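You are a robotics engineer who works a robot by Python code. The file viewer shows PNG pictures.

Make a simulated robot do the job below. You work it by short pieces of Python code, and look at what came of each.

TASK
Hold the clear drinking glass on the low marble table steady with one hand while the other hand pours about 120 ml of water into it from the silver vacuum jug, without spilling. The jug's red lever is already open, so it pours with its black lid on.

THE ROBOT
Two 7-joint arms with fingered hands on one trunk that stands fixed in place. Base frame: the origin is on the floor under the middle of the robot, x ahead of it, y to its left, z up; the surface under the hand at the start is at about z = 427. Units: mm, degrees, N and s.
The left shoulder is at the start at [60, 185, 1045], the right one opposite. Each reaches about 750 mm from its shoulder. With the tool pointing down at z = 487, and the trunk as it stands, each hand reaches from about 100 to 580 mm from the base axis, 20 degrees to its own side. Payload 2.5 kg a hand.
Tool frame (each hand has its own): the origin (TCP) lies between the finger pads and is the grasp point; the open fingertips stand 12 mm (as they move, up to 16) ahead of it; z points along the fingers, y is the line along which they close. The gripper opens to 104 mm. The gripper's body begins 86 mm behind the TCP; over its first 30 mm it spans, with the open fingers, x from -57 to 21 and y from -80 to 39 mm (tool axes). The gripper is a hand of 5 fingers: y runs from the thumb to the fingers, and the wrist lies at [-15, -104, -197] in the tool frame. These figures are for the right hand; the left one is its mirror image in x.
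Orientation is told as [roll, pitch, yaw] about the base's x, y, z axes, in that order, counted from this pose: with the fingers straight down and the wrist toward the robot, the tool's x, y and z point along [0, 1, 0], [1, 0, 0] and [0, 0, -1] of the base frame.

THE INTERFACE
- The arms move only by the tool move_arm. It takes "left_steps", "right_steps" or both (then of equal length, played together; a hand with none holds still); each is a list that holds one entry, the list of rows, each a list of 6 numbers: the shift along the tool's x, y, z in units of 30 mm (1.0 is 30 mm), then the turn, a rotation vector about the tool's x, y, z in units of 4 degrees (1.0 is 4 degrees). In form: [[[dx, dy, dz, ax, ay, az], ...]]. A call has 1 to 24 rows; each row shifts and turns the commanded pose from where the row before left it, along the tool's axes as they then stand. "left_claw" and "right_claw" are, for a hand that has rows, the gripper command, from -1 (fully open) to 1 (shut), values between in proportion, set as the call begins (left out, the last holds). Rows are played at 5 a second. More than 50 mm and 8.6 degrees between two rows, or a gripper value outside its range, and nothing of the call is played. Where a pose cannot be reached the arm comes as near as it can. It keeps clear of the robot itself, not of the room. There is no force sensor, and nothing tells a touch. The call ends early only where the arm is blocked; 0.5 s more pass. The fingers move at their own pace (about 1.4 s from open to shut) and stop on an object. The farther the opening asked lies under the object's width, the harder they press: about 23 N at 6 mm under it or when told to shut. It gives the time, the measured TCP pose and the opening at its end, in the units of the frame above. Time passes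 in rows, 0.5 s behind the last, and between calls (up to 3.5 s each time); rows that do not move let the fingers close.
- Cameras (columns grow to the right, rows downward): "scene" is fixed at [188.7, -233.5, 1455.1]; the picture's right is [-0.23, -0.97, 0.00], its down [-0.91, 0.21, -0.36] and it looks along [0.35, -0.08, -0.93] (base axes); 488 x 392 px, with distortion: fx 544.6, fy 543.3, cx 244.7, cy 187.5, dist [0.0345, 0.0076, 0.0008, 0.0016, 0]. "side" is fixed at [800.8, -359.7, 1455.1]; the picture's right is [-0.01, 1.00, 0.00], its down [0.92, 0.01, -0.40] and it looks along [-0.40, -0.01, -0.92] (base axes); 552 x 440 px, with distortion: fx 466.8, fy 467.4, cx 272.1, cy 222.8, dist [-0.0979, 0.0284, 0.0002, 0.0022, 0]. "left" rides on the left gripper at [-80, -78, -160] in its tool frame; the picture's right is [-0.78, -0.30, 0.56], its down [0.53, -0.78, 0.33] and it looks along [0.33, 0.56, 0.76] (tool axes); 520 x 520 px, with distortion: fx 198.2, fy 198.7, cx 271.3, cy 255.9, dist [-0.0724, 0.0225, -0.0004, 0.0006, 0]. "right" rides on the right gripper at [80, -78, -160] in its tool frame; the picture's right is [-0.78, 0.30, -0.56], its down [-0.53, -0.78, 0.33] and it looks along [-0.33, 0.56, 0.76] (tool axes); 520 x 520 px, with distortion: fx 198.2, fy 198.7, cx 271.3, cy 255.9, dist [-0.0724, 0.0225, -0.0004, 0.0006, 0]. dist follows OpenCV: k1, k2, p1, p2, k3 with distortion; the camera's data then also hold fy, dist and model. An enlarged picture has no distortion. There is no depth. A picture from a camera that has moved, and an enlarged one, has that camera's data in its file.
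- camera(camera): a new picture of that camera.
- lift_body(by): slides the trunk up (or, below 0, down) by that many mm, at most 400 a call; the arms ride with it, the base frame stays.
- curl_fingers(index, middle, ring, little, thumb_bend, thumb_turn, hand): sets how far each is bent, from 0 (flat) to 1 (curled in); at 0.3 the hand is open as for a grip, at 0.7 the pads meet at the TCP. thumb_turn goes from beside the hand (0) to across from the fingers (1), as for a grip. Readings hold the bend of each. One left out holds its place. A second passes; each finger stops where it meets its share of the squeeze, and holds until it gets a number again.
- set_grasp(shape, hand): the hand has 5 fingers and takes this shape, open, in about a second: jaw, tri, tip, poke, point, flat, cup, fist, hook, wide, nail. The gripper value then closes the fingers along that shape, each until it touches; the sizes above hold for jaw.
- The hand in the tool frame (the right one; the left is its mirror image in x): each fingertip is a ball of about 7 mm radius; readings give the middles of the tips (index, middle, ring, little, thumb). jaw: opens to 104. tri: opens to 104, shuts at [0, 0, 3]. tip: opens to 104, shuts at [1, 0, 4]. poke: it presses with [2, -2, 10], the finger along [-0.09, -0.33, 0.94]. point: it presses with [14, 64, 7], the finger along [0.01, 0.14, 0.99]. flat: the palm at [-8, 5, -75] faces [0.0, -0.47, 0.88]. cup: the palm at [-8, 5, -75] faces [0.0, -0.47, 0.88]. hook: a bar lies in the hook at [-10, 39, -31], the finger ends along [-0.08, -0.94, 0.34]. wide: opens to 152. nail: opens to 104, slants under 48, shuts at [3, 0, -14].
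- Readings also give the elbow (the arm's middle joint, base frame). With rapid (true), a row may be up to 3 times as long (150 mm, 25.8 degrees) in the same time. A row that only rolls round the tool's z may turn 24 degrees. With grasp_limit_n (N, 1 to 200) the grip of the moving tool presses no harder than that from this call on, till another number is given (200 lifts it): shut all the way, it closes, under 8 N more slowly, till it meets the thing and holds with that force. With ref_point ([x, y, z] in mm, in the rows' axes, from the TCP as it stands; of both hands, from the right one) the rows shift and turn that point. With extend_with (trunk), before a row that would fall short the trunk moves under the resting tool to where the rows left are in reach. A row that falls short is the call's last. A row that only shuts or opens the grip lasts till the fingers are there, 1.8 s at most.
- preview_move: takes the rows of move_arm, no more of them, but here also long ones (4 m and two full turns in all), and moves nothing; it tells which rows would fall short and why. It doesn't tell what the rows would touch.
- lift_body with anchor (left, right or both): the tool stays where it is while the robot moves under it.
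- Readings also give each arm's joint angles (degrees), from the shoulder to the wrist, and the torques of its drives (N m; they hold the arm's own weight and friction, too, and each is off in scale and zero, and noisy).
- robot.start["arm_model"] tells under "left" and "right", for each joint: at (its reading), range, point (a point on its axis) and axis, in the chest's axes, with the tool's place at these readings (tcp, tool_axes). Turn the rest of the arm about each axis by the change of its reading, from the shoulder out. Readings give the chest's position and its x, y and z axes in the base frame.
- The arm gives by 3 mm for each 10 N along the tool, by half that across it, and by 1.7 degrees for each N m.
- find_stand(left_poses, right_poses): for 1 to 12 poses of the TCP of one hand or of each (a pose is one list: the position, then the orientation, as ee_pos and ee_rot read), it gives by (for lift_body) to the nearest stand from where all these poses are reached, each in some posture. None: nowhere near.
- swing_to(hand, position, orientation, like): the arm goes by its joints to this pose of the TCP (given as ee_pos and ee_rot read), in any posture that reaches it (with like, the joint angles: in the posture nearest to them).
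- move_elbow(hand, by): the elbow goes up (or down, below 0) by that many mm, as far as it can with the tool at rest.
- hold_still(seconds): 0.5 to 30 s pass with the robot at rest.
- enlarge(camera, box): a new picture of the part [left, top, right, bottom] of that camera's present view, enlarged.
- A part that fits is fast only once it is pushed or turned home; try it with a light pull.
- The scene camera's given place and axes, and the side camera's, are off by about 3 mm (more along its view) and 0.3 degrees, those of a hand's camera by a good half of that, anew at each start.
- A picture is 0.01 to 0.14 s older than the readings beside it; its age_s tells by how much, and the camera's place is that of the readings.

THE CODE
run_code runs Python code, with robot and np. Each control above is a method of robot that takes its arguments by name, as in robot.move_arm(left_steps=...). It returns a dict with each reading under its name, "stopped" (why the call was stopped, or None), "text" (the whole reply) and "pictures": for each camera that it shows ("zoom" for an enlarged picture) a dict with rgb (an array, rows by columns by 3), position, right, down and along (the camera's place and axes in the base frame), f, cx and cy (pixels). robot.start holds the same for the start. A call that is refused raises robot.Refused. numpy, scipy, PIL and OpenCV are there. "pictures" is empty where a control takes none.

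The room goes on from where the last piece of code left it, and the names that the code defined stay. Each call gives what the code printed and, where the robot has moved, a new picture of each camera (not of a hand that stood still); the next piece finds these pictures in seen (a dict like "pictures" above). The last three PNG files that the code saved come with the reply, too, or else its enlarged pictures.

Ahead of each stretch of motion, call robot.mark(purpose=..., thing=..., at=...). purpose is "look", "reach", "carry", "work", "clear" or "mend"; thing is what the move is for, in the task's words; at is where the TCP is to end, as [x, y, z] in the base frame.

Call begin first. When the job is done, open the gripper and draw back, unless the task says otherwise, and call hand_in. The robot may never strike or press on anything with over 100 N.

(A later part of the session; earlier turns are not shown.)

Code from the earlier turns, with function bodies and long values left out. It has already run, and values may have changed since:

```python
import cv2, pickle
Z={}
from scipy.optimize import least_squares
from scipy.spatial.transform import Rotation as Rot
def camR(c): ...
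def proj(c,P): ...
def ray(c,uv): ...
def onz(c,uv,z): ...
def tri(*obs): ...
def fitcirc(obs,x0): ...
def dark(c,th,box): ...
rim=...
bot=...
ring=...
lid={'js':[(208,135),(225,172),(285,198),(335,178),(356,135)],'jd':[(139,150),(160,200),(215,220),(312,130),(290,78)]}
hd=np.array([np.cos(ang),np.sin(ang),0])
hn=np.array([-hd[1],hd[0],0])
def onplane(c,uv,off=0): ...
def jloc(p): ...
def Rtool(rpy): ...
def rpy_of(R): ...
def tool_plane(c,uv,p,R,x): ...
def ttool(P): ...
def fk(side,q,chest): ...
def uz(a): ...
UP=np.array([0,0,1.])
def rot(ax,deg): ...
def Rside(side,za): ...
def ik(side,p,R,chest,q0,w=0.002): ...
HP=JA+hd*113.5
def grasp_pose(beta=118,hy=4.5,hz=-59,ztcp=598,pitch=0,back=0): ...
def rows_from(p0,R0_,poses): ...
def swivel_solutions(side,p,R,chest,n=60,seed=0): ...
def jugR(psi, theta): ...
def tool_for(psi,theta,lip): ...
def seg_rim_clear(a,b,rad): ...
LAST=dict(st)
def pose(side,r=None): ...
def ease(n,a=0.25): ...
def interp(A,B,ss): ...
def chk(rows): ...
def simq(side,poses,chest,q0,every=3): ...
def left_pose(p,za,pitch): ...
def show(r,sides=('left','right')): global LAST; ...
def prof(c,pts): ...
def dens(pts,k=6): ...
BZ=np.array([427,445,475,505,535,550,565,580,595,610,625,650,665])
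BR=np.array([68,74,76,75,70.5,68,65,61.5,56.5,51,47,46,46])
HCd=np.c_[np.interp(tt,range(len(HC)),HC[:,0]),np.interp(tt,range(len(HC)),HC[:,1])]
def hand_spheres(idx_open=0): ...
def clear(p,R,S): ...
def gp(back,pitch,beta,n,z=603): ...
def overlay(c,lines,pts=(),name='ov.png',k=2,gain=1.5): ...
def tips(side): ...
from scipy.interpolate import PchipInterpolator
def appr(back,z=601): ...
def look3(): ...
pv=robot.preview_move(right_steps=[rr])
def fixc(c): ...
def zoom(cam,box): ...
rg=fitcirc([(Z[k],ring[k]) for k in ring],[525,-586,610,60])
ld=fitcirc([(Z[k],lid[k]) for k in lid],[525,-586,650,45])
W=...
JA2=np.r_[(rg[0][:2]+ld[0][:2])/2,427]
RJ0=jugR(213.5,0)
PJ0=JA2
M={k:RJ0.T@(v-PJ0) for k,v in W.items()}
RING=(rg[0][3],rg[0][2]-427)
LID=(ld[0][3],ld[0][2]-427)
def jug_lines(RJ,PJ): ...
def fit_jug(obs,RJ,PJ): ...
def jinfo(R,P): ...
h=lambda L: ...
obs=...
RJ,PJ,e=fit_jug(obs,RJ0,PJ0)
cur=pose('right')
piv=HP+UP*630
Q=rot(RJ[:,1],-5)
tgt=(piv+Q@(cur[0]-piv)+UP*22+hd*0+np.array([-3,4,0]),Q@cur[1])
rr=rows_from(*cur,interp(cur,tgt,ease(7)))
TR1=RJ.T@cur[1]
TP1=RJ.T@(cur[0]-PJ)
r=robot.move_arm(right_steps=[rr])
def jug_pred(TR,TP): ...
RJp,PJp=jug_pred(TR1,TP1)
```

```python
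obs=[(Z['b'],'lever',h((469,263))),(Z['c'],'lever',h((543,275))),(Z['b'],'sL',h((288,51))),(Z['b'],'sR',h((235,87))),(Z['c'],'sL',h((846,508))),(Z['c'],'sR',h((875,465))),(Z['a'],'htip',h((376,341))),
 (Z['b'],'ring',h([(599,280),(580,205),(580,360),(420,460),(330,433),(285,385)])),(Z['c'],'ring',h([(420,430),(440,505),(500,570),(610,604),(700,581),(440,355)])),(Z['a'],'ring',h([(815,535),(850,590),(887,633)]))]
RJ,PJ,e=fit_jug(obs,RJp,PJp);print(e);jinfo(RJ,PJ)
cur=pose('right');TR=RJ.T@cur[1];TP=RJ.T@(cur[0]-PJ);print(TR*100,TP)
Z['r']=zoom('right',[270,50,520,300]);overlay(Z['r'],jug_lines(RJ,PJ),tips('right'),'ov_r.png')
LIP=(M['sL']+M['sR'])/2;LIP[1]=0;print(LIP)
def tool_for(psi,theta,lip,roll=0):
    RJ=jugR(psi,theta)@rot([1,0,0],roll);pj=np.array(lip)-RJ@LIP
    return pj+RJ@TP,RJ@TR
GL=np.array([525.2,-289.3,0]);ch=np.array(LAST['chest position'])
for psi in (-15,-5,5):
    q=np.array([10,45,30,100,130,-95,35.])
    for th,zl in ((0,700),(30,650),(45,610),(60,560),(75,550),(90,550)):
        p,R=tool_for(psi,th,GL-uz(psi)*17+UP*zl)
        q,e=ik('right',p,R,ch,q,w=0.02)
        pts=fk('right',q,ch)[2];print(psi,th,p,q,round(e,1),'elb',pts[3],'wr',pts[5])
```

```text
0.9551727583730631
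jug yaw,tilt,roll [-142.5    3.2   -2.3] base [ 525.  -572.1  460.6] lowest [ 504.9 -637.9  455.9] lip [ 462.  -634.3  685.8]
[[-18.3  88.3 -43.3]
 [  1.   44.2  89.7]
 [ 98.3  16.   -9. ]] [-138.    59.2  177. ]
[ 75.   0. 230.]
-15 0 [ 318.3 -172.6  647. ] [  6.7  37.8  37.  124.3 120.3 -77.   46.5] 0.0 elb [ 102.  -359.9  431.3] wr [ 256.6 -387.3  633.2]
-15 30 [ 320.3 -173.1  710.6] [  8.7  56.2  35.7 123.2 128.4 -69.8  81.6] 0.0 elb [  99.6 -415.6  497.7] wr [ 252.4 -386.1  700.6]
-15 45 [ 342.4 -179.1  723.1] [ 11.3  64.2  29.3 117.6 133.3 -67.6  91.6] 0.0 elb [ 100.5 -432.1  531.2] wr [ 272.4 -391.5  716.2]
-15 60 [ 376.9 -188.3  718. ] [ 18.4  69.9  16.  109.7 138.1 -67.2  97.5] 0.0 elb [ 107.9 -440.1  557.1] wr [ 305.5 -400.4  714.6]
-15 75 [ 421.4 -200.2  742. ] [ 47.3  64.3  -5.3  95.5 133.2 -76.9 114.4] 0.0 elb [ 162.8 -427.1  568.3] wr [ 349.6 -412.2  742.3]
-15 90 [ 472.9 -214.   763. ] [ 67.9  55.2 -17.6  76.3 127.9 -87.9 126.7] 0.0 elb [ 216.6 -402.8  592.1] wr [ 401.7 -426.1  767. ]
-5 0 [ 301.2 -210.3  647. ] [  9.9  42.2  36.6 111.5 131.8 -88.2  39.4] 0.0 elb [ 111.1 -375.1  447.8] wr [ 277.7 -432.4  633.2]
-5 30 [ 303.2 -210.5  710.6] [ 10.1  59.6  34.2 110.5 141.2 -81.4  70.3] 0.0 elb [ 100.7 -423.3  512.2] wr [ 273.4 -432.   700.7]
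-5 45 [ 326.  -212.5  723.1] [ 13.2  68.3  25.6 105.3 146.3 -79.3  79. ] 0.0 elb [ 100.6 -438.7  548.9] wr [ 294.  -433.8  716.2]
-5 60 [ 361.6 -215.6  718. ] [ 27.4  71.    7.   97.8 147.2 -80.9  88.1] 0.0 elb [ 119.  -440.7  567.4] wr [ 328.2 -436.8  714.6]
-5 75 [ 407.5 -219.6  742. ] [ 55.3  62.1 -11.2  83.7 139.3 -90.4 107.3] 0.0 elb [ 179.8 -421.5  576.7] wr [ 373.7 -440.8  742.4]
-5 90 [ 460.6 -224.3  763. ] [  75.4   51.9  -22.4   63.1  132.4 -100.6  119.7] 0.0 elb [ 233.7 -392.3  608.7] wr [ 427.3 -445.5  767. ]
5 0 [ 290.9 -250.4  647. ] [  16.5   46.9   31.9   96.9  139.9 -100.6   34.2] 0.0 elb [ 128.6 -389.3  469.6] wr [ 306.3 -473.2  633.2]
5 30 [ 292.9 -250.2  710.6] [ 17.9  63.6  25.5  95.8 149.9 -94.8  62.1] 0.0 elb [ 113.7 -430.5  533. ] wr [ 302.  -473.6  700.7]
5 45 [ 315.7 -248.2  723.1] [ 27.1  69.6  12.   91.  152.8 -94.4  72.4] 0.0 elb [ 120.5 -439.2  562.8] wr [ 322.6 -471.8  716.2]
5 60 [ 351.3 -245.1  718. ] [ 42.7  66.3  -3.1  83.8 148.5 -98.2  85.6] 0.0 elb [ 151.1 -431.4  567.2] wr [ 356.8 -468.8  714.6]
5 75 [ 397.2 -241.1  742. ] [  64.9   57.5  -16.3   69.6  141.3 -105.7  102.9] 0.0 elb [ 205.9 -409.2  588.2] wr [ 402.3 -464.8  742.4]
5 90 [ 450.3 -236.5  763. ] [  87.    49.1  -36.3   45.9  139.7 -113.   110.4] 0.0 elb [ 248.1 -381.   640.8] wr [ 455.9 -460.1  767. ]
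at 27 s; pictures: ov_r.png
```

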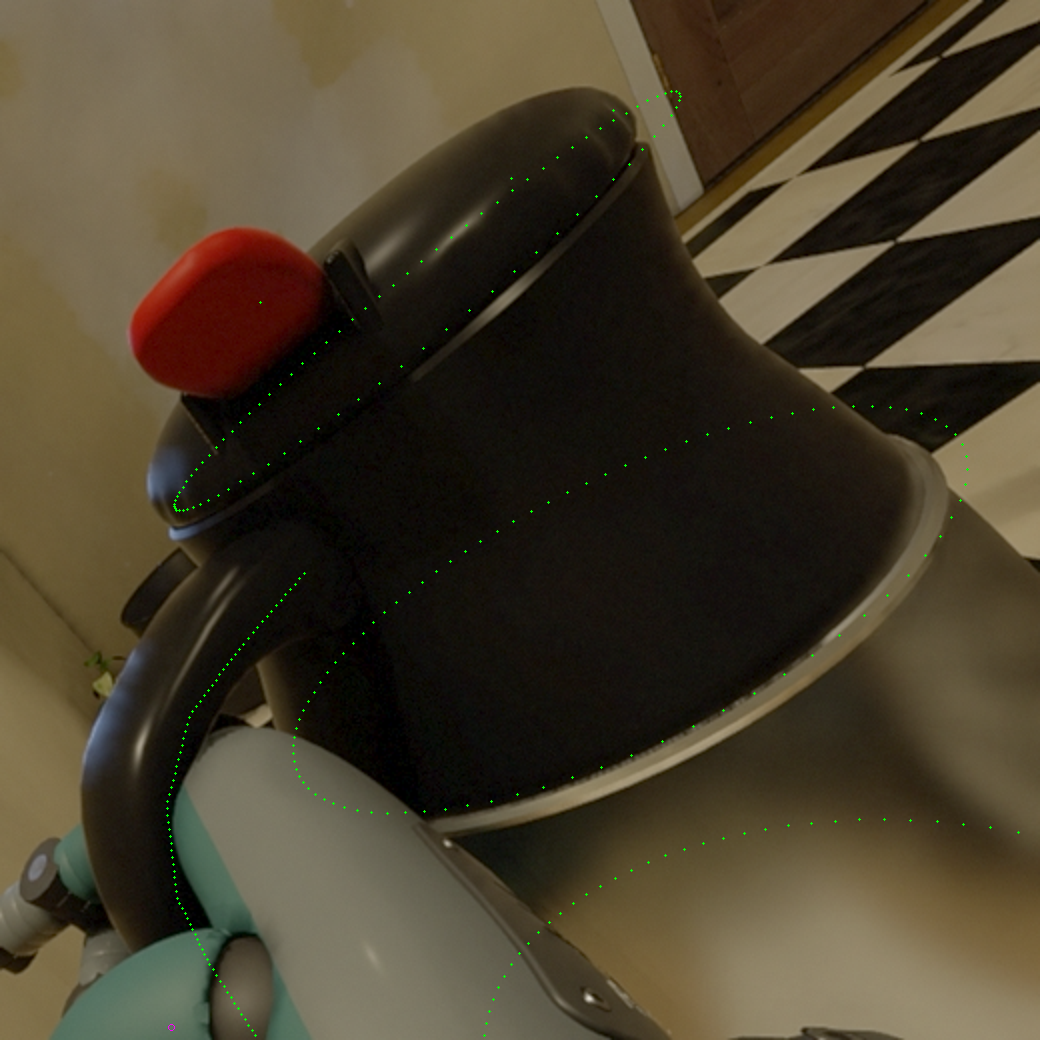

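```python
C0=np.array([0,0,130.])
def tool_from_jug(RJ,c): return c-RJ@C0+RJ@TP,RJ@TR
def jugE(y,t,r): return Rot.from_euler('ZYX',[y,t,r],degrees=True).as_matrix()
def bez(P,s):
    P=[np.array(p,float) for p in P]
    while len(P)>1: P=[a+(b-a)*s for a,b in zip(P[:-1],P[1:])]
    return P[0]
PSI=-4
e0=Rot.from_matrix(RJ).as_euler('ZYX',degrees=True);c0=PJ+RJ@C0
RJe=jugE(PSI,8,0);ce=np.array([452,-285,722.])-RJe@LIP+RJe@C0;print(c0,ce)
CARRY=[c0,c0+np.array([-50,35,45]),np.array([400,-450,640]),ce]
ss=ease(24,0.25);JP=[(jugE(*(e0+(np.array([PSI,8,0])-e0)*s)),bez(CARRY,s)) for s in ss]
pr_=[tool_from_jug(*j) for j in JP]
rr=rows_from(*pose('right'),pr_);print(chk(rr))
for (R,c),(p,Rt) in list(zip(JP,pr_))[::2]:
    b=c-R@C0;ht=b+R@M['htip'];print(b,'body-glass',round(np.hypot(*(b-GL)[:2])-76-37),'htip',ht,round(np.hypot(*(ht-GL)[:2])-50))
simq('right',pr_,ch,LAST['right_joint angles'],2)
ZA=-98
Lg=left_pose(GL+UP*504,ZA,9);Lg=(Lg[0]-Lg[1][:,2]*2,Lg[1])
curL=pose('left');sl=np.r_[np.zeros(6),ease(18,0.3)]
oL=interp(curL,Lg,np.minimum(1,sl*1.6))
ctrl=[curL[0],curL[0]+np.array([35,-50,-35]),Lg[0]-uz(ZA)*90+UP*18,Lg[0]]
pl_=[(bez(ctrl,s),o[1]) for s,o in zip(sl,oL)]
rl=rows_from(*curL,pl_);print(chk(rl))
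simq('left',pl_,ch,LAST['left_joint angles'],2)
for p,R in pl_[12::2]: print('glass in left tool',R.T@(GL+UP*p[2]-p),'low',(p+R@np.array([58,15,-90]))[1:],(p+R@np.array([52,57,-19]))[1:])
print(robot.preview_move(right_steps=[rr],left_steps=[rl])['text'])
```

```text
[ 522.3 -580.7  590.3] [ 364.  -278.8  633.4]
(np.float64(33.0), np.float64(7.2), 24)
[ 523.4 -570.9  462. ] body-glass 169 htip [ 609.3 -503.9  542. ] 181
[ 515.6 -564.9  468. ] body-glass 163 htip [ 593.1 -488.8  548.4] 161
[ 501.5 -552.7  477.2] body-glass 151 htip [ 562.1 -463.2  558.3] 128
[ 482.5 -533.7  486.8] body-glass 135 htip [ 518.6 -432.6  568.8] 93
[ 462.5 -510.8  494.2] body-glass 117 htip [ 472.2 -404.6  577.2] 77
[ 442.  -484.1  499.8] body-glass 99 htip [ 424.9 -379.5  583.7] 85
[ 421.5 -453.6  503.6] body-glass 81 htip [ 379.1 -357.3  588.4] 111
[ 401.5 -419.3  505.8] body-glass 66 htip [ 336.8 -337.3  591.5] 144
[ 382.5 -381.4  506.7] body-glass 57 htip [ 300.  -318.5  593.3] 177
[ 365.3 -339.7  506.5] body-glass 55 htip [ 270.4 -299.8  593.9] 205
[ 353.4 -304.2  505.6] body-glass 59 htip [ 253.  -283.8  593.7] 222
[ 347.3 -282.5  504.8] body-glass 65 htip [ 245.6 -273.8  593.4] 230
0 [ 664.2 -542.   644.3] [ 66.7  24.8  -4.4  45.9 -52.6 -51.6 140.3] 0.0 elb [ 295.5 -296.7  555.2] wr [ 527.1 -365.3  639.4]
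2 [ 651.6 -520.6  650.9] [ 58.   26.8  -1.4  63.3 -40.3 -52.8 128.3] 0.0 elb [ 277.4 -305.9  523.4] wr [ 495.4 -360.5  645.6]
4 [ 625.  -483.3  661.1] [ 47.4  31.8   1.4  84.2 -20.4 -56.  115.9] 0.0 elb [ 244.3 -327.6  493.8] wr [ 440.6 -356.8  655.1]
6 [ 583.9 -437.3  672. ] [ 35.8  39.7   7.2 102.7   2.8 -58.9 108.2] 0.0 elb [ 199.  -359.1  478.7] wr [ 374.  -360.1  665.1]
8 [ 536.1 -393.9  680.8] [ 23.7  46.1  18.4 115.1  26.3 -58.6 101.9] 0.0 elb [ 152.8 -383.9  474.7] wr [ 313.7 -370.8  673.1]
10 [ 484.  -354.3  687.6] [ 13.   47.6  33.3 122.3  51.5 -59.   90.8] 0.0 elb [ 117.7 -391.6  468.5] wr [ 262.7 -386.8  679.1]
12 [ 430.1 -319.2  692.7] [  8.5  45.4  45.9 125.   75.4 -65.3  78.5] 0.0 elb [ 102.7 -387.1  458.7] wr [ 223.7 -405.2  683.3]
14 [ 377.  -288.8  696.2] [  8.3  43.5  53.8 124.6  94.9 -74.7  71.1] 0.0 elb [ 100.6 -382.5  453.1] wr [ 198.3 -423.   686. ]
16 [ 327.4 -262.5  698.4] [  9.5  42.9  57.3 122.8 110.6 -83.1  67.9] 0.0 elb [ 103.7 -380.9  452.1] wr [ 187.3 -436.6  687.2]
18 [ 283.9 -239.5  699.3] [ 11.3  42.7  56.6 121.1 123.5 -89.1  66.9] 0.0 elb [ 109.5 -380.4  453. ] wr [ 190.8 -442.6  687.4]
20 [ 255.1 -222.5  699.4] [ 13.   42.6  53.3 120.2 132.  -92.1  66.4] 0.0 elb [ 116.2 -379.6  454. ] wr [ 203.3 -439.8  686.8]
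22 [ 241.2 -212.9  699.2] [ 14.3  42.5  50.3 120.  136.3 -93.1  66.1] 0.0 elb [ 121.2 -378.7  454.6] wr [ 214.1 -434.7  686.2]
23 [ 238.3 -210.7  699.1] [ 14.6  42.5  49.5 120.  137.1 -93.3  66. ] 0.0 elb [ 122.4 -378.4  454.7] wr [ 216.8 -433.1  686. ]
(np.float64(18.0), np.float64(0.4), 24)
0 [505.6 -82.1 594.6] [ 46.2  13.2 -26.   99.6  63.  -58.   68.6] 0.0 elb [265.8 238.3 462.7] wr [426.4 124.7 626.2]
2 [505.6 -82.1 594.6] [ 46.2  13.2 -26.   99.6  63.  -58.   68.6] 0.0 elb [265.8 238.3 462.7] wr [426.4 124.7 626.2]
4 [505.6 -82.1 594.6] [ 46.2  13.2 -26.   99.6  63.  -58.   68.6] 0.0 elb [265.8 238.3 462.7] wr [426.4 124.7 626.2]
6 [507.2 -84.4 593. ] [ 46.2  12.9 -26.2  99.   62.9 -57.5  68.2] 0.0 elb [266.1 236.5 462.4] wr [428.1 122.5 624.3]
8 [513.9 -95.4 585.5] [ 46.3  11.1 -27.3  96.1  62.4 -55.6  66.5] 0.0 elb [267.2 227.9 461.4] wr [435.1 111.8 615.5]
10 [ 523.  -115.9  572.4] [ 46.2   7.9 -29.   91.4  61.6 -52.2  63.6] 0.0 elb [268.3 212.5 459.6] wr [444.9  91.9 600.1]
12 [ 529.9 -141.9  557.4] [ 46.1   4.  -31.   86.   60.7 -48.2  60.6] 0.0 elb [268.6 193.7 458.1] wr [452.6  66.6 582.3]
14 [ 533.4 -170.1  543. ] [ 46.   -0.1 -32.9  80.5  59.9 -44.   57.8] 0.0 elb [268.  173.8 457.6] wr [456.9  38.9 565.3]
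16 [ 533.8 -200.8  529.8] [ 46.1  -4.5 -34.8  74.7  59.  -39.8  55.3] 0.0 elb [266.8 152.3 458.8] wr [458.    8.7 549.7]
18 [ 531.8 -234.1  518. ] [ 46.6  -9.4 -36.6  68.5  57.3 -35.7  53.8] 0.0 elb [265.4 129.  463.4] wr [456.  -24.6 537.9]
20 [ 528.5 -264.8  509.4] [ 47.6 -14.2 -38.   62.1  56.4 -31.9  52.3] 0.0 elb [263.9 107.1 470.4] wr [452.7 -55.3 529.3]
22 [ 526.1 -283.3  505.1] [ 48.5 -17.1 -38.7  57.7  56.3 -29.5  51.1] 0.0 elb [263.   93.6 476.4] wr [450.2 -73.7 525. ]
23 [ 525.5 -287.3  504.3] [ 48.7 -17.8 -38.8  56.7  56.4 -28.9  50.8] 0.0 elb [262.7  90.6 477.9] wr [449.7 -77.8 524.2]
glass in left tool [-25.6  14.  144.6] low [-45.7 514.6] [-121.4  506. ]
glass in left tool [-19.2   7.5 117.7] low [-74.6 499.1] [-150.5  491.5]
glass in left tool [-13.3   3.4  87.8] low [-105.9  484.9] [-182.   478.2]
glass in left tool [-8.2  0.9 55. ] low [-139.2  473.1] [-215.3  466.4]
glass in left tool [-3.6  0.1 24.4] low [-169.9  464.5] [-245.9  457.7]
glass in left tool [-0.9 -0.   6. ] low [-188.3  460.3] [-264.4  453.5]
every row is in reach
left fingertips at the last pose, as now bent (base frame): [[583.0, -299.0, 507.0], [583.0, -298.0, 490.0], [584.0, -292.0, 473.0], [583.0, -270.0, 461.0], [467.0, -282.0, 507.0]]
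right fingertips at the last pose, as now bent (base frame): [[247.0, -200.0, 706.0], [250.0, -264.0, 691.0], [247.0, -268.0, 677.0], [235.0, -245.0, 670.0], [186.0, -229.0, 697.0]]
at 27 s; pictures: scene, side
```

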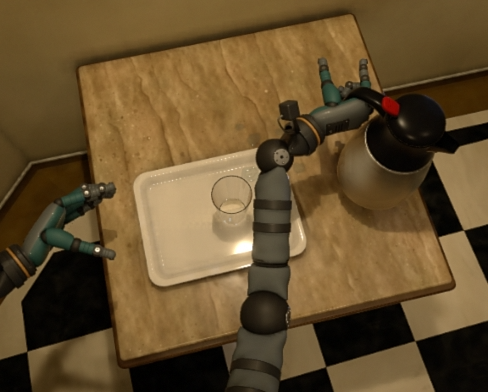

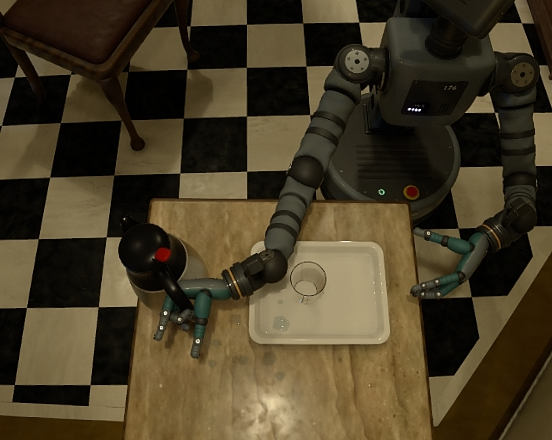

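```python
robot.mark(purpose="carry",thing="silver vacuum jug",at=[float(v) for v in pr_[-1][0]])
r=robot.move_arm(right_steps=[rr],left_steps=[rl]);show(r);print(pr_[-1][0],rpy_of(pr_[-1][1]),pl_[-1][0],rpy_of(pl_[-1][1]))
RJp,PJp=jug_pred(TR,TP);jinfo(RJp,PJp)
def glass_lines(levels=()):
    a=np.linspace(0,2*np.pi,60);L=[]
    for z in (536.5,440)+tuple(levels):
        r_=25.9+(z-440)*(35.2-25.9)/96.5
        L.append(GL+np.c_[r_*np.cos(a),r_*np.sin(a),np.full(60,z)])
    return L
Z['a']=zoom('left',[190,170,490,470]);Z['b']=zoom('side',[220,120,420,330]);Z['c']=zoom('scene',[140,160,340,380])
for k in 'abc': overlay(Z[k],jug_lines(RJp,PJp)+glass_lines(),tips('left'),f'ov_{k}.png')
```

```text
t 33.2 stopped None chest [3.4, -1.3, 635.3]
left [524.8, -287.4, 503.3] [-81.4, 3.4, -7.6] w 103.7 q [59.0, -8.8, -62.0, 57.9, 62.8, -16.7, 71.1] elb [290.1, 128.6, 508.0]
   tq [11.05, -3.89, 3.74, 5.61, 0.03, 1.57, -0.16] bend [0.3, 0.3, 0.3, 0.3, 0.3, 0.97] tips [[-5.7, 57.6, 2.6], [11.2, 58.4, 4.5], [28.5, 60.4, 0.2], [43.3, 57.4, -19.1], [0.3, -59.0, 1.7]]
right [240.4, -208.0, 699.9] [88.0, -1.3, 22.2] w 56.2 q [14.1, 43.8, 48.5, 120.7, 137.0, -91.9, 65.8] elb [119.1, -380.0, 459.8]
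   tq [9.43, 7.15, 4.8, -0.29, 1.28, 3.44, -1.42] bend [0.61, 0.98, 0.96, 0.83, 0.34, 0.98] tips [[6.6, 10.5, 6.0], [-10.1, -11.5, -55.0], [-24.9, -16.9, -56.3], [-30.0, -20.5, -30.3], [0.6, -59.6, 2.0]]
[ 238.3 -210.7  699.1] [88.3 -2.1 22.3] [ 525.5 -287.3  504.3] [-81.5   3.1  -7.8]
jug yaw,tilt,roll [-4.2  8.5 -0.6] base [ 346.1 -277.   505.1] lowest [ 414.3 -275.9  494.8] lip [ 454.3 -280.4  721.4]
at 33 s; pictures: scene, right, left, side, ov_a.png, ov_b.png, ov_c.png
```

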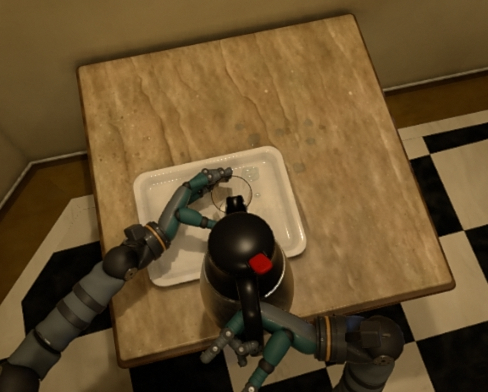

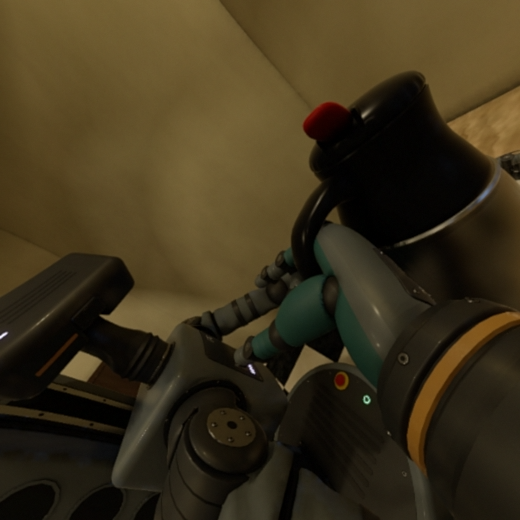

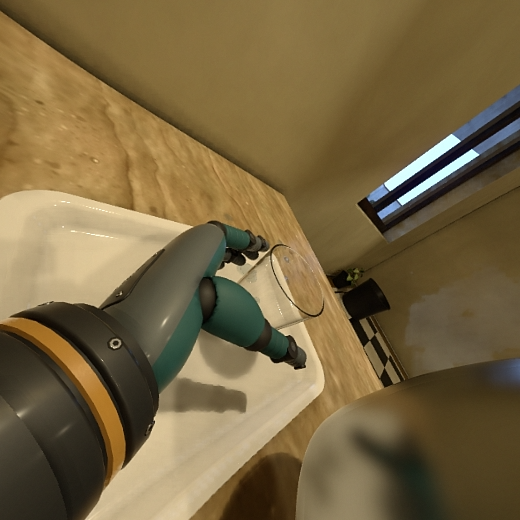

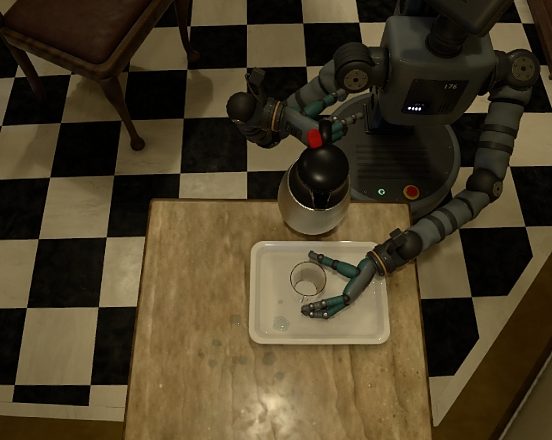

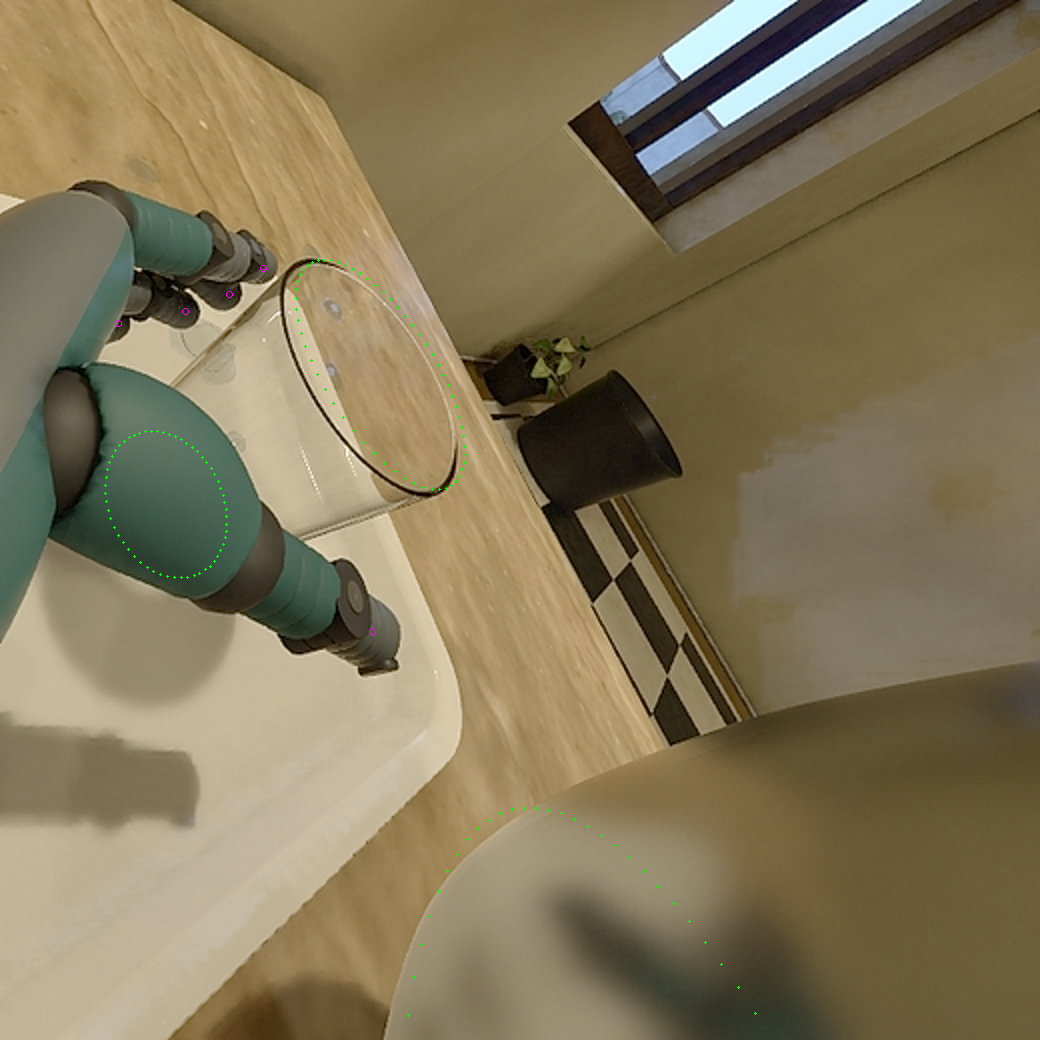

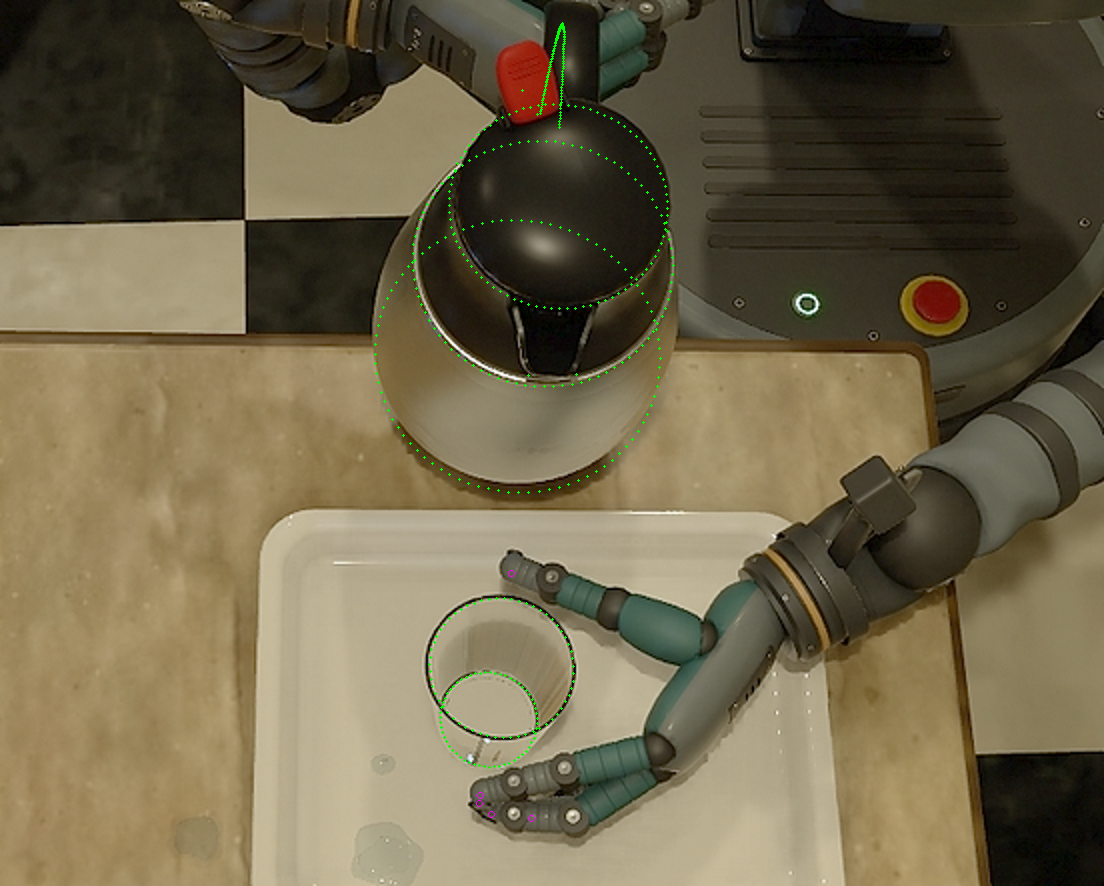

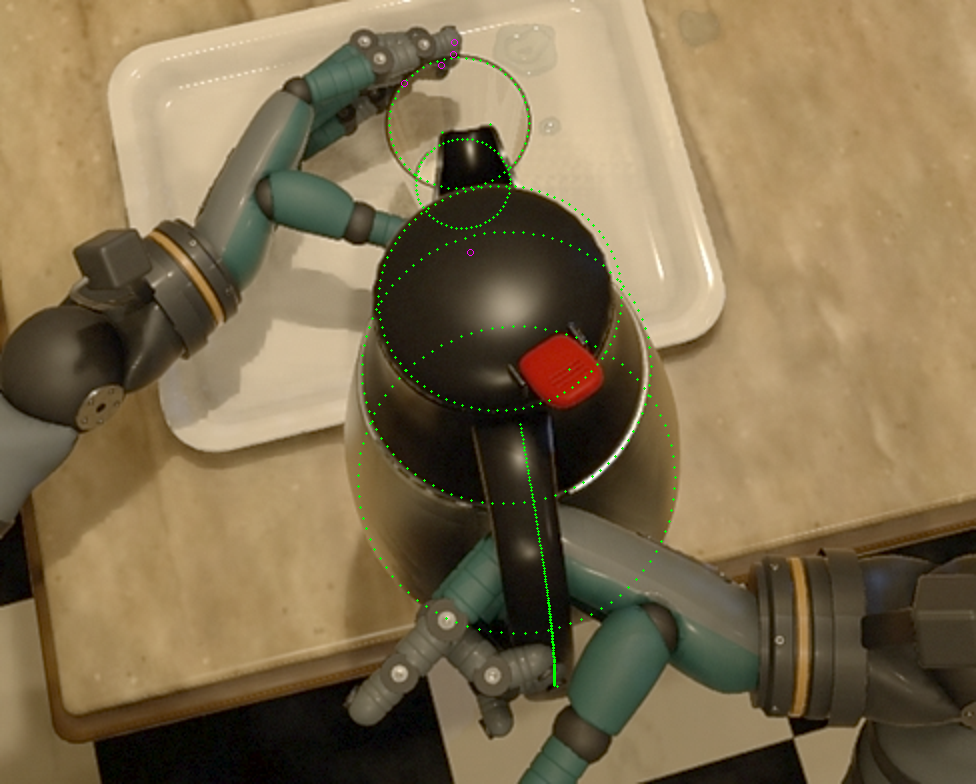

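```python
robot.mark(purpose="reach",thing="clear drinking glass",at=[float(v) for v in Lg[0]])
r=robot.move_arm(left_steps=[[[0,0,0,0,0,0]]],left_claw=1.0,grasp_limit_n=9);show(r)
print({k:v['rgb'].shape for k,v in r['pictures'].items()})
Z['a']=zoom('left',[220,215,360,355]);Z['b']=zoom('side',[262,243,354,320]);Z['c']=zoom('side',[265,120,365,240])
for k in 'abc': overlay(Z[k],jug_lines(RJp,PJp)+glass_lines((487,)),tips('left'),f'ov_{k}.png')
```

```text
t 35.1 stopped None chest [3.4, -1.3, 635.3]
left [524.8, -287.4, 503.4] [-81.4, 3.2, -7.4] w 62.9 q [59.0, -8.8, -62.1, 58.0, 62.8, -16.7, 71.0] elb [289.9, 126.9, 510.8]
   tq [10.85, -4.62, 3.79, 5.79, -0.02, 1.61, -0.01] bend [0.45, 0.45, 0.47, 0.49, 0.46, 0.99] tips [[-6.4, 39.9, 3.7], [11.2, 38.8, 4.1], [27.5, 36.8, -0.4], [42.0, 36.1, -10.6], [0.0, -40.1, 3.1]]
right [240.1, -208.4, 700.1] [88.0, -1.3, 22.2] w 56.3 q [14.1, 43.8, 48.6, 120.7, 137.1, -92.0, 65.7] elb [119.1, -380.0, 459.8]
   tq [8.83, 6.59, 4.83, 0.2, 1.41, 3.27, -1.37] bend [0.61, 0.98, 0.96, 0.83, 0.34, 0.98] tips [[6.6, 10.5, 6.0], [-10.1, -11.5, -55.0], [-24.9, -16.9, -56.3], [-30.0, -20.5, -30.3], [0.6, -59.6, 2.0]]
{}
at 35 s; pictures: scene, left, side, ov_a.png, ov_b.png, ov_c.png
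```

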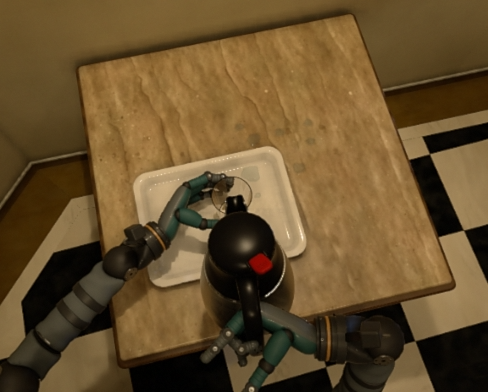

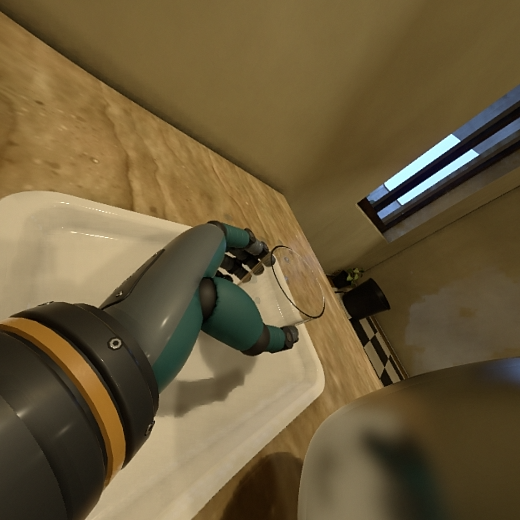

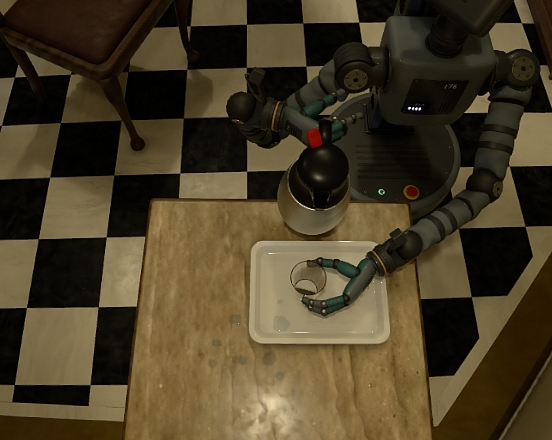

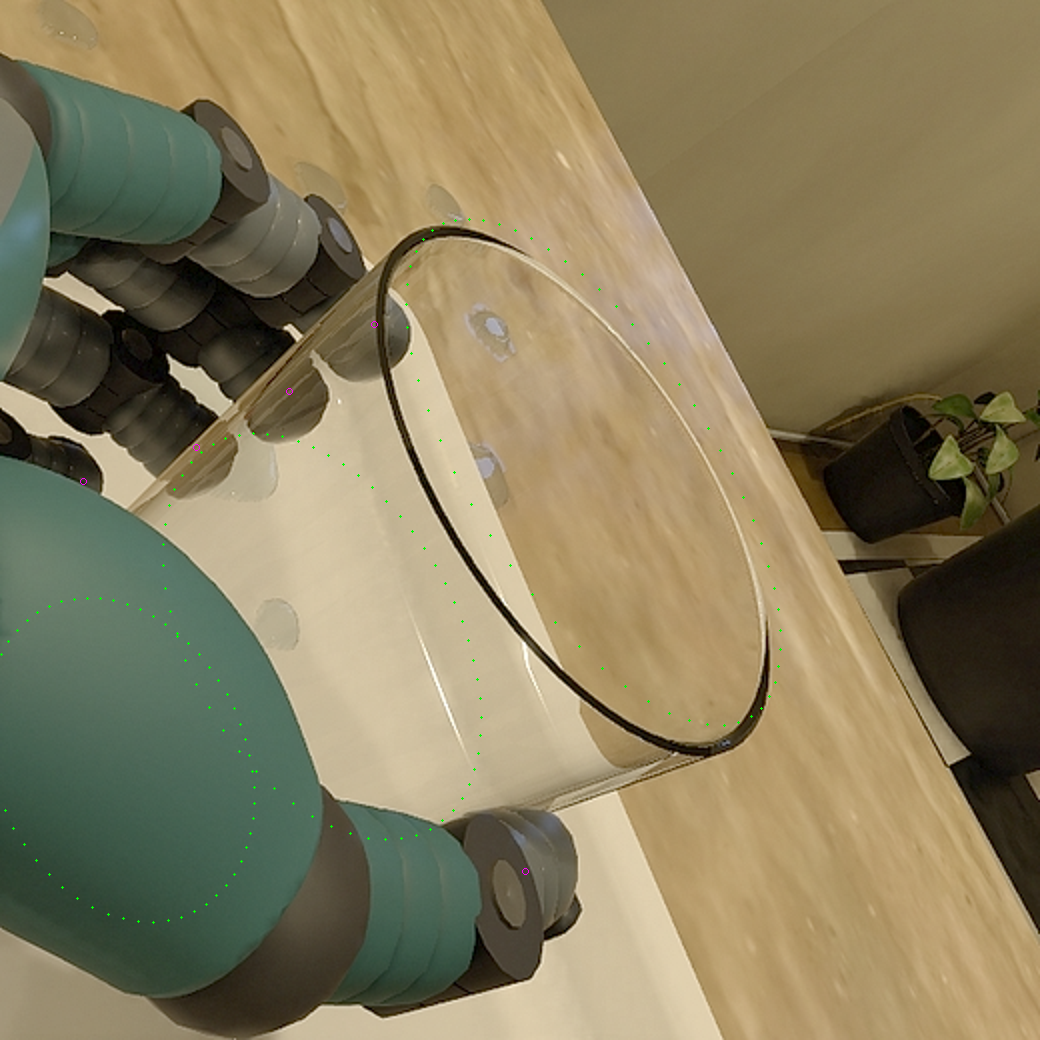

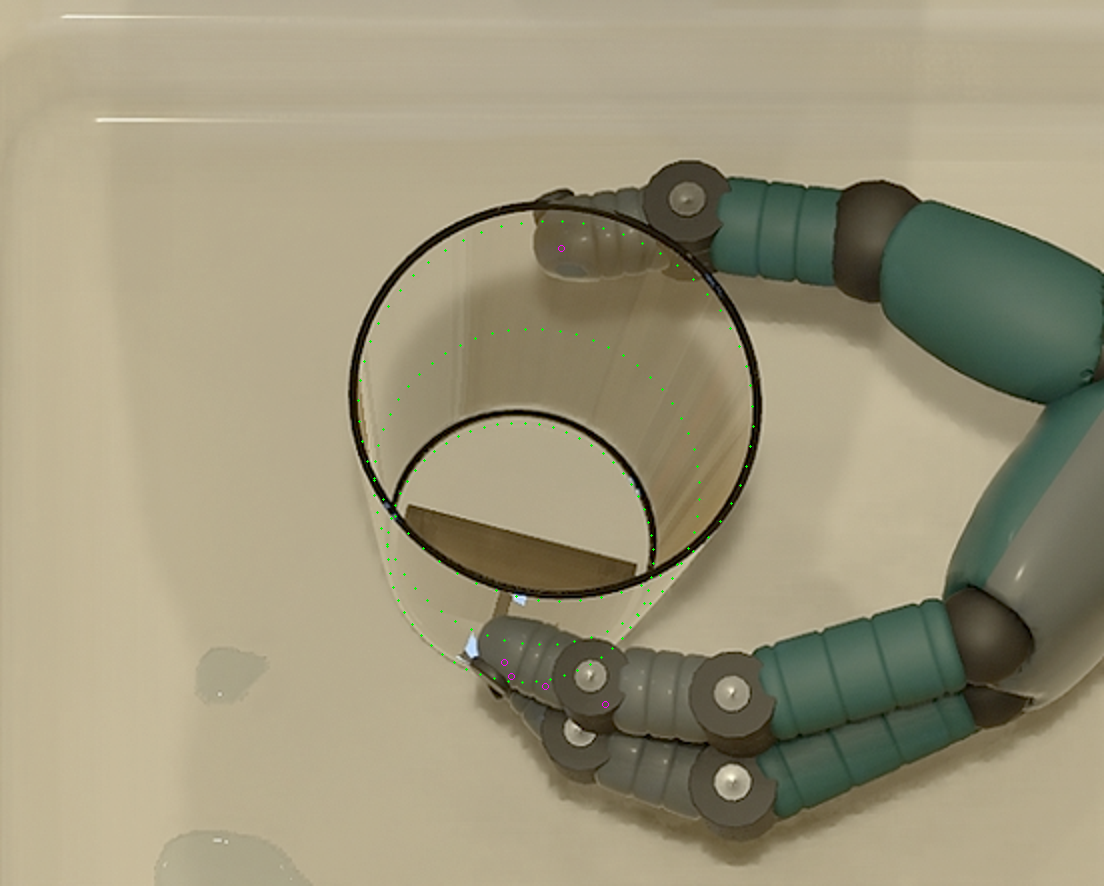

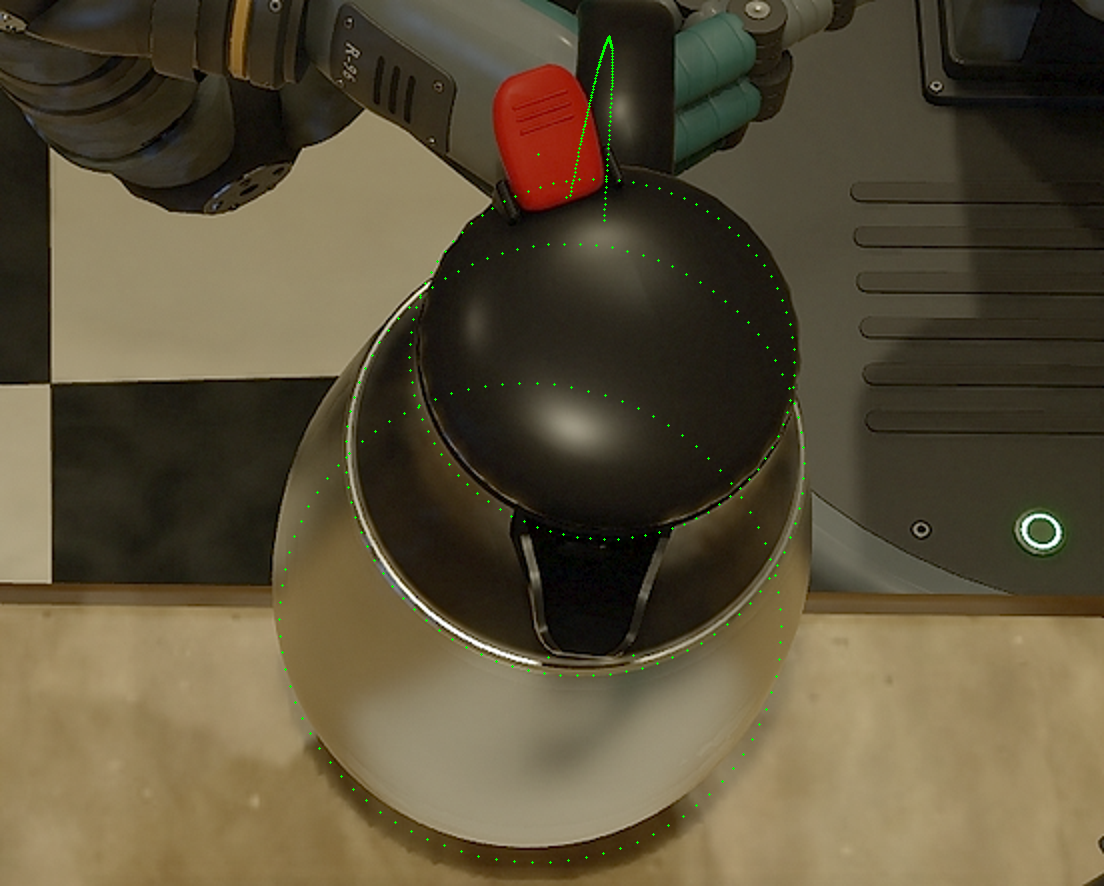

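```python
Z['d']=zoom('scene',[185,185,305,345]);overlay(Z['d'],jug_lines(RJp,PJp),[],'ov_d.png')
def red_c(c):
    x=c['rgb'].astype(int);m=((x[...,0]>70)&(x[...,0]>3*x[...,1])&(x[...,0]>3*x[...,2])).astype(np.uint8)
    n,lab,stt,cen=cv2.connectedComponentsWithStats(m)
    if n<2: return None
    i=1+np.argmax(stt[1:,4]);return cen[i]
Z['r']=zoom('right',[270,50,520,300]);LEV0=red_c(Z['r']);print(LEV0,red_c(Z['d']),red_c(Z['c']))
print(fitcirc([(Z['b'],h([(555,204),(352,395),(758,403),(560,595),(410,262),(700,258),(410,538),(700,540)])),(Z['a'],h([(445,231),(381,330),(440,515),(560,680),(700,750),(765,680),(690,420),(580,295)]))],[525,-289,536,36]))
```

```text
[ 96.8 135. ] [282.4 193.3] [273.   67.7]
(array([ 523.1, -288.7,  534.3,   36.6]), np.float64(0.9167112738859442))
at 35 s; pictures: ov_d.png
```

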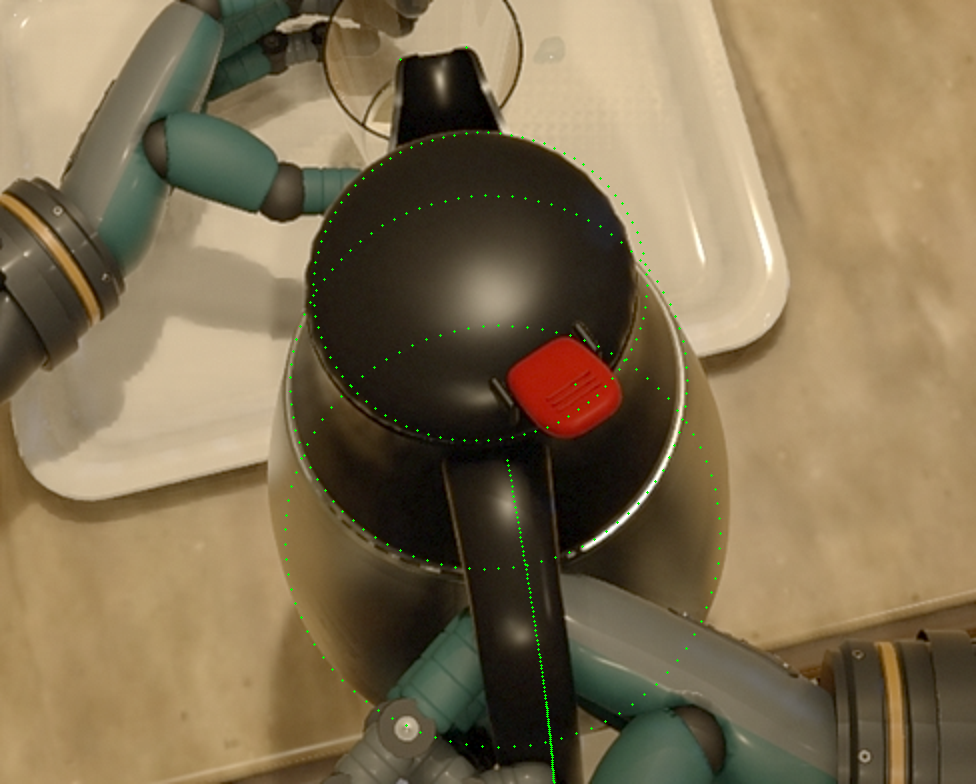

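```python
obs=[(Z['c'],'lever',red_c(Z['c'])),(Z['d'],'lever',red_c(Z['d'])),(Z['c'],'sL',h((627,650))),(Z['c'],'sR',h((543,646))),(Z['d'],'sL',h((402,57))),(Z['d'],'sR',h((469,48))),
 (Z['c'],'ring',h([(351,430),(380,335),(380,560),(450,631),(540,664),(640,661),(740,602),(803,470)])),(Z['d'],'ring',h([(682,380),(660,470),(590,546),(665,305),(290,400),(320,490),(400,557)])),
 (Z['c'],'lid',h([(420,350),(445,450),(590,528),(740,487),(797,350)])),(Z['d'],'lid',h([(307,300),(345,393),(430,440),(636,290)]))]
print(M['sL'],M['sR'])
RJ,PJ,e=fit_jug(obs,RJp,PJp);print(e);jinfo(RJ,PJ)
print('lip direct',tri((Z['c'],h((585,655))),(Z['d'],h((436,56)))))
print('corners',tri((Z['c'],h((627,650))),(Z['d'],h((402,57)))),tri((Z['c'],h((543,646))),(Z['d'],h((469,48)))))
lp=tri((Z['c'],h((585,655))),(Z['d'],h((436,56))))[0];print('lip local',RJ.T@(lp-PJ))
```

```text
[ 75.8  -7.9 229.1] [ 74.2  11.8 231. ]
3.0139789454356842
jug yaw,tilt,roll [-4.9  8.7 -1.6] base [ 343.6 -278.7  506.6] lowest [ 411.5 -272.3  496. ] lip [ 453.  -279.7  722.4]
lip direct (array([ 453.6, -281.3,  719.8]), [0.2, 0.2])
corners (array([ 454.1, -271.5,  723.8]), [0.4, 0.4]) (array([ 452.8, -291.2,  722.7]), [0.4, 0.4])
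lip local [ 76.1   0.4 227.5]
at 35 s; pictures: none, as the robot has not moved
```

```python
obs[2:6]=[(Z['c'],'sR',h((627,650))),(Z['c'],'sL',h((543,646))),(Z['d'],'sR',h((402,57))),(Z['d'],'sL',h((469,48)))]
RJ,PJ,e=fit_jug(obs,RJp,PJp);print(e);jinfo(RJ,PJ)
LIP=RJ.T@(lp-PJ);print(LIP)
cur=pose('right');TR=RJ.T@cur[1];TP=RJ.T@(cur[0]-PJ);print(TR*100,TP)
GL=np.array([523.7,-289.0,0])
a_=np.linspace(0,2*np.pi,48)
BODY=np.vstack([np.c_[r_*np.cos(a_),r_*np.sin(a_),np.full(48,z)] for z,r_ in zip(np.arange(0,235,8.),np.interp(np.arange(0,235,8.)+427,BZ,BR))]+[np.array([[47+(76-47)*t,y*(1-0.4*t),205+(226-205)*t] for t in np.linspace(0,1,8) for y in (-12,0,12)])])
pL,RL=pose('left')
THUMB=np.array([np.r_[pL+RL@(np.array(a)+(np.array(b)-np.array(a))*t),r_] for a,b,r_ in [((0,-40,3),(0,-43,-22),10),((0,-43,-22),(0,-42,-55),11),((0,-42,-55),(0,-30,-100),15),((15,-40,-115),(15,-104,-197),40),((-80,-78,-160),(-80,-78,-161),25)] for t in np.linspace(0,1,5)])
def jclear(R,P):
    B=BODY@R.T+P
    tab=np.where(B[:,0]>300,B[:,2]-427,np.hypot(300-B[:,0],np.maximum(B[:,2]-427,0))).min()
    tray=np.hypot(np.maximum(402-B[:,0],0),np.maximum(B[:,2]-452,0)).min()
    gl=np.hypot(np.maximum(np.hypot(B[:,0]-GL[0],B[:,1]-GL[1])-37,0),np.maximum(B[:,2]-537,0)).min()
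    th=(np.linalg.norm(B[:,None]-THUMB[None,:,:3],axis=2)-THUMB[:,3]).min()
    return np.round([tab,tray,gl,th])
LT=np.array([(8.7,70,720),(16,42,702),(24,24,675),(32,19,648),(40,17,620),(48,15,591),(55,13,567),(61,12,556),(70,12,553),(80,12,553),(95,12,556)])
fl=PchipInterpolator(LT[:,0],LT[:,1:])
def pour_jug(th):
    b,z=fl(th);R=jugE(PSI,th,0);return R,GL-uz(PSI)*b+UP*z-R@LIP
def pour_tool(th):
    R,P=pour_jug(th);return P+R@TP,R@TR
q=np.array(LAST['right_joint angles'])
for th in (9,16,24,32,40,44,48,52,55,58,61,65,70,80,90):
    R,P=pour_jug(th);p,Rt=pour_tool(th);q,e=ik('right',p,Rt,ch,q,w=0.02)
    print(th,R@LIP+P,'clear table,tray,glass,hand',jclear(R,P),q,round(e,1))
ps=[pour_tool(t) for t in np.linspace(12,92,21)]
print(robot.preview_move(right_steps=[rows_from(*cur,ps)])['text'])
```

```text
0.6331167278642515
jug yaw,tilt,roll [-6.   8.7 -1.6] base [ 343.9 -278.1  506.9] lowest [ 411.9 -273.   496.3] lip [ 453.1 -281.3  722.8]
[ 75.9   2.  227.2]
[[-18.7  86.8 -46.1]
 [ -0.7  46.8  88.4]
 [ 98.2  16.9  -8.2]] [-138.5   53.7  175.8]
9 [ 455.2 -284.2  719.4] clear table,tray,glass,hand [69. 44. 60. 54.] [ 14.6  43.6  48.3 117.4 138.9 -93.5  64.8] 0.0
16 [ 481.8 -286.1  702. ] clear table,tray,glass,hand [59. 34. 51. 47.] [ 16.9  48.1  41.7 113.  138.  -91.   67.6] 0.0
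24 [ 499.8 -287.3  675. ] clear table,tray,glass,hand [44. 19. 47. 45.] [ 18.1  51.7  36.2 109.3 138.  -89.4  71.2] 0.0
32 [ 504.7 -287.7  648. ] clear table,tray,glass,hand [33. 21. 51. 51.] [ 18.5  54.8  32.8 107.1 139.  -88.4  76.1] 0.0
40 [ 506.7 -287.8  620. ] clear table,tray,glass,hand [24. 29. 51. 53.] [ 19.1  57.8  28.8 104.6 140.2 -87.5  80.6] 0.0
44 [ 507.7 -287.9  605.5] clear table,tray,glass,hand [21. 31. 48. 52.] [ 19.8  59.2  26.3 103.2 140.7 -87.1  82.6] 0.0
48 [ 508.7 -288.   591. ] clear table,tray,glass,hand [18. 32. 45. 49.] [ 21.   60.5  23.2 101.4 141.2 -86.9  84.4] 0.0
52 [ 509.9 -288.   576.2] clear table,tray,glass,hand [16. 32. 38. 45.] [ 22.7  61.7  19.5  99.4 141.7 -86.7  86.2] 0.0
55 [ 510.7 -288.1  567. ] clear table,tray,glass,hand [16. 32. 29. 42.] [ 24.9  62.6  16.2  97.7 142.1 -86.6  87.6] 0.0
58 [ 511.4 -288.1  560.2] clear table,tray,glass,hand [19. 35. 22. 41.] [ 28.1  63.4  12.4  95.7 142.4 -86.8  89.5] 0.0
61 [ 511.7 -288.2  556. ] clear table,tray,glass,hand [26. 39. 18. 41.] [ 32.3  63.9   8.1  93.5 142.5 -87.2  91.9] 0.0
65 [ 511.7 -288.2  554. ] clear table,tray,glass,hand [38. 47. 16. 43.] [ 39.2  63.7   2.4  90.2 142.1 -88.3  96.1] 0.0
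70 [ 511.7 -288.2  553. ] clear table,tray,glass,hand [56. 59. 16. 43.] [ 48.   62.1  -4.   85.4 140.5 -90.6 101.7] 0.0
80 [ 511.7 -288.2  553. ] clear table,tray,glass,hand [92. 84. 16. 43.] [ 63.4  56.7 -13.4  73.9 136.2 -96.4 111.9] 0.0
90 [ 511.7 -288.2  554.5] clear table,tray,glass,hand [127. 102.  17.  45.] [  76.6   50.2  -20.7   58.9  131.4 -102.8  118.8] 0.0
every row is in reach
right fingertips at the last pose, as now bent (base frame): [[481.0, -225.0, 765.0], [461.0, -287.0, 754.0], [445.0, -290.0, 756.0], [439.0, -268.0, 770.0], [462.0, -260.0, 823.0]]
at 35 s; pictures: scene, side
```

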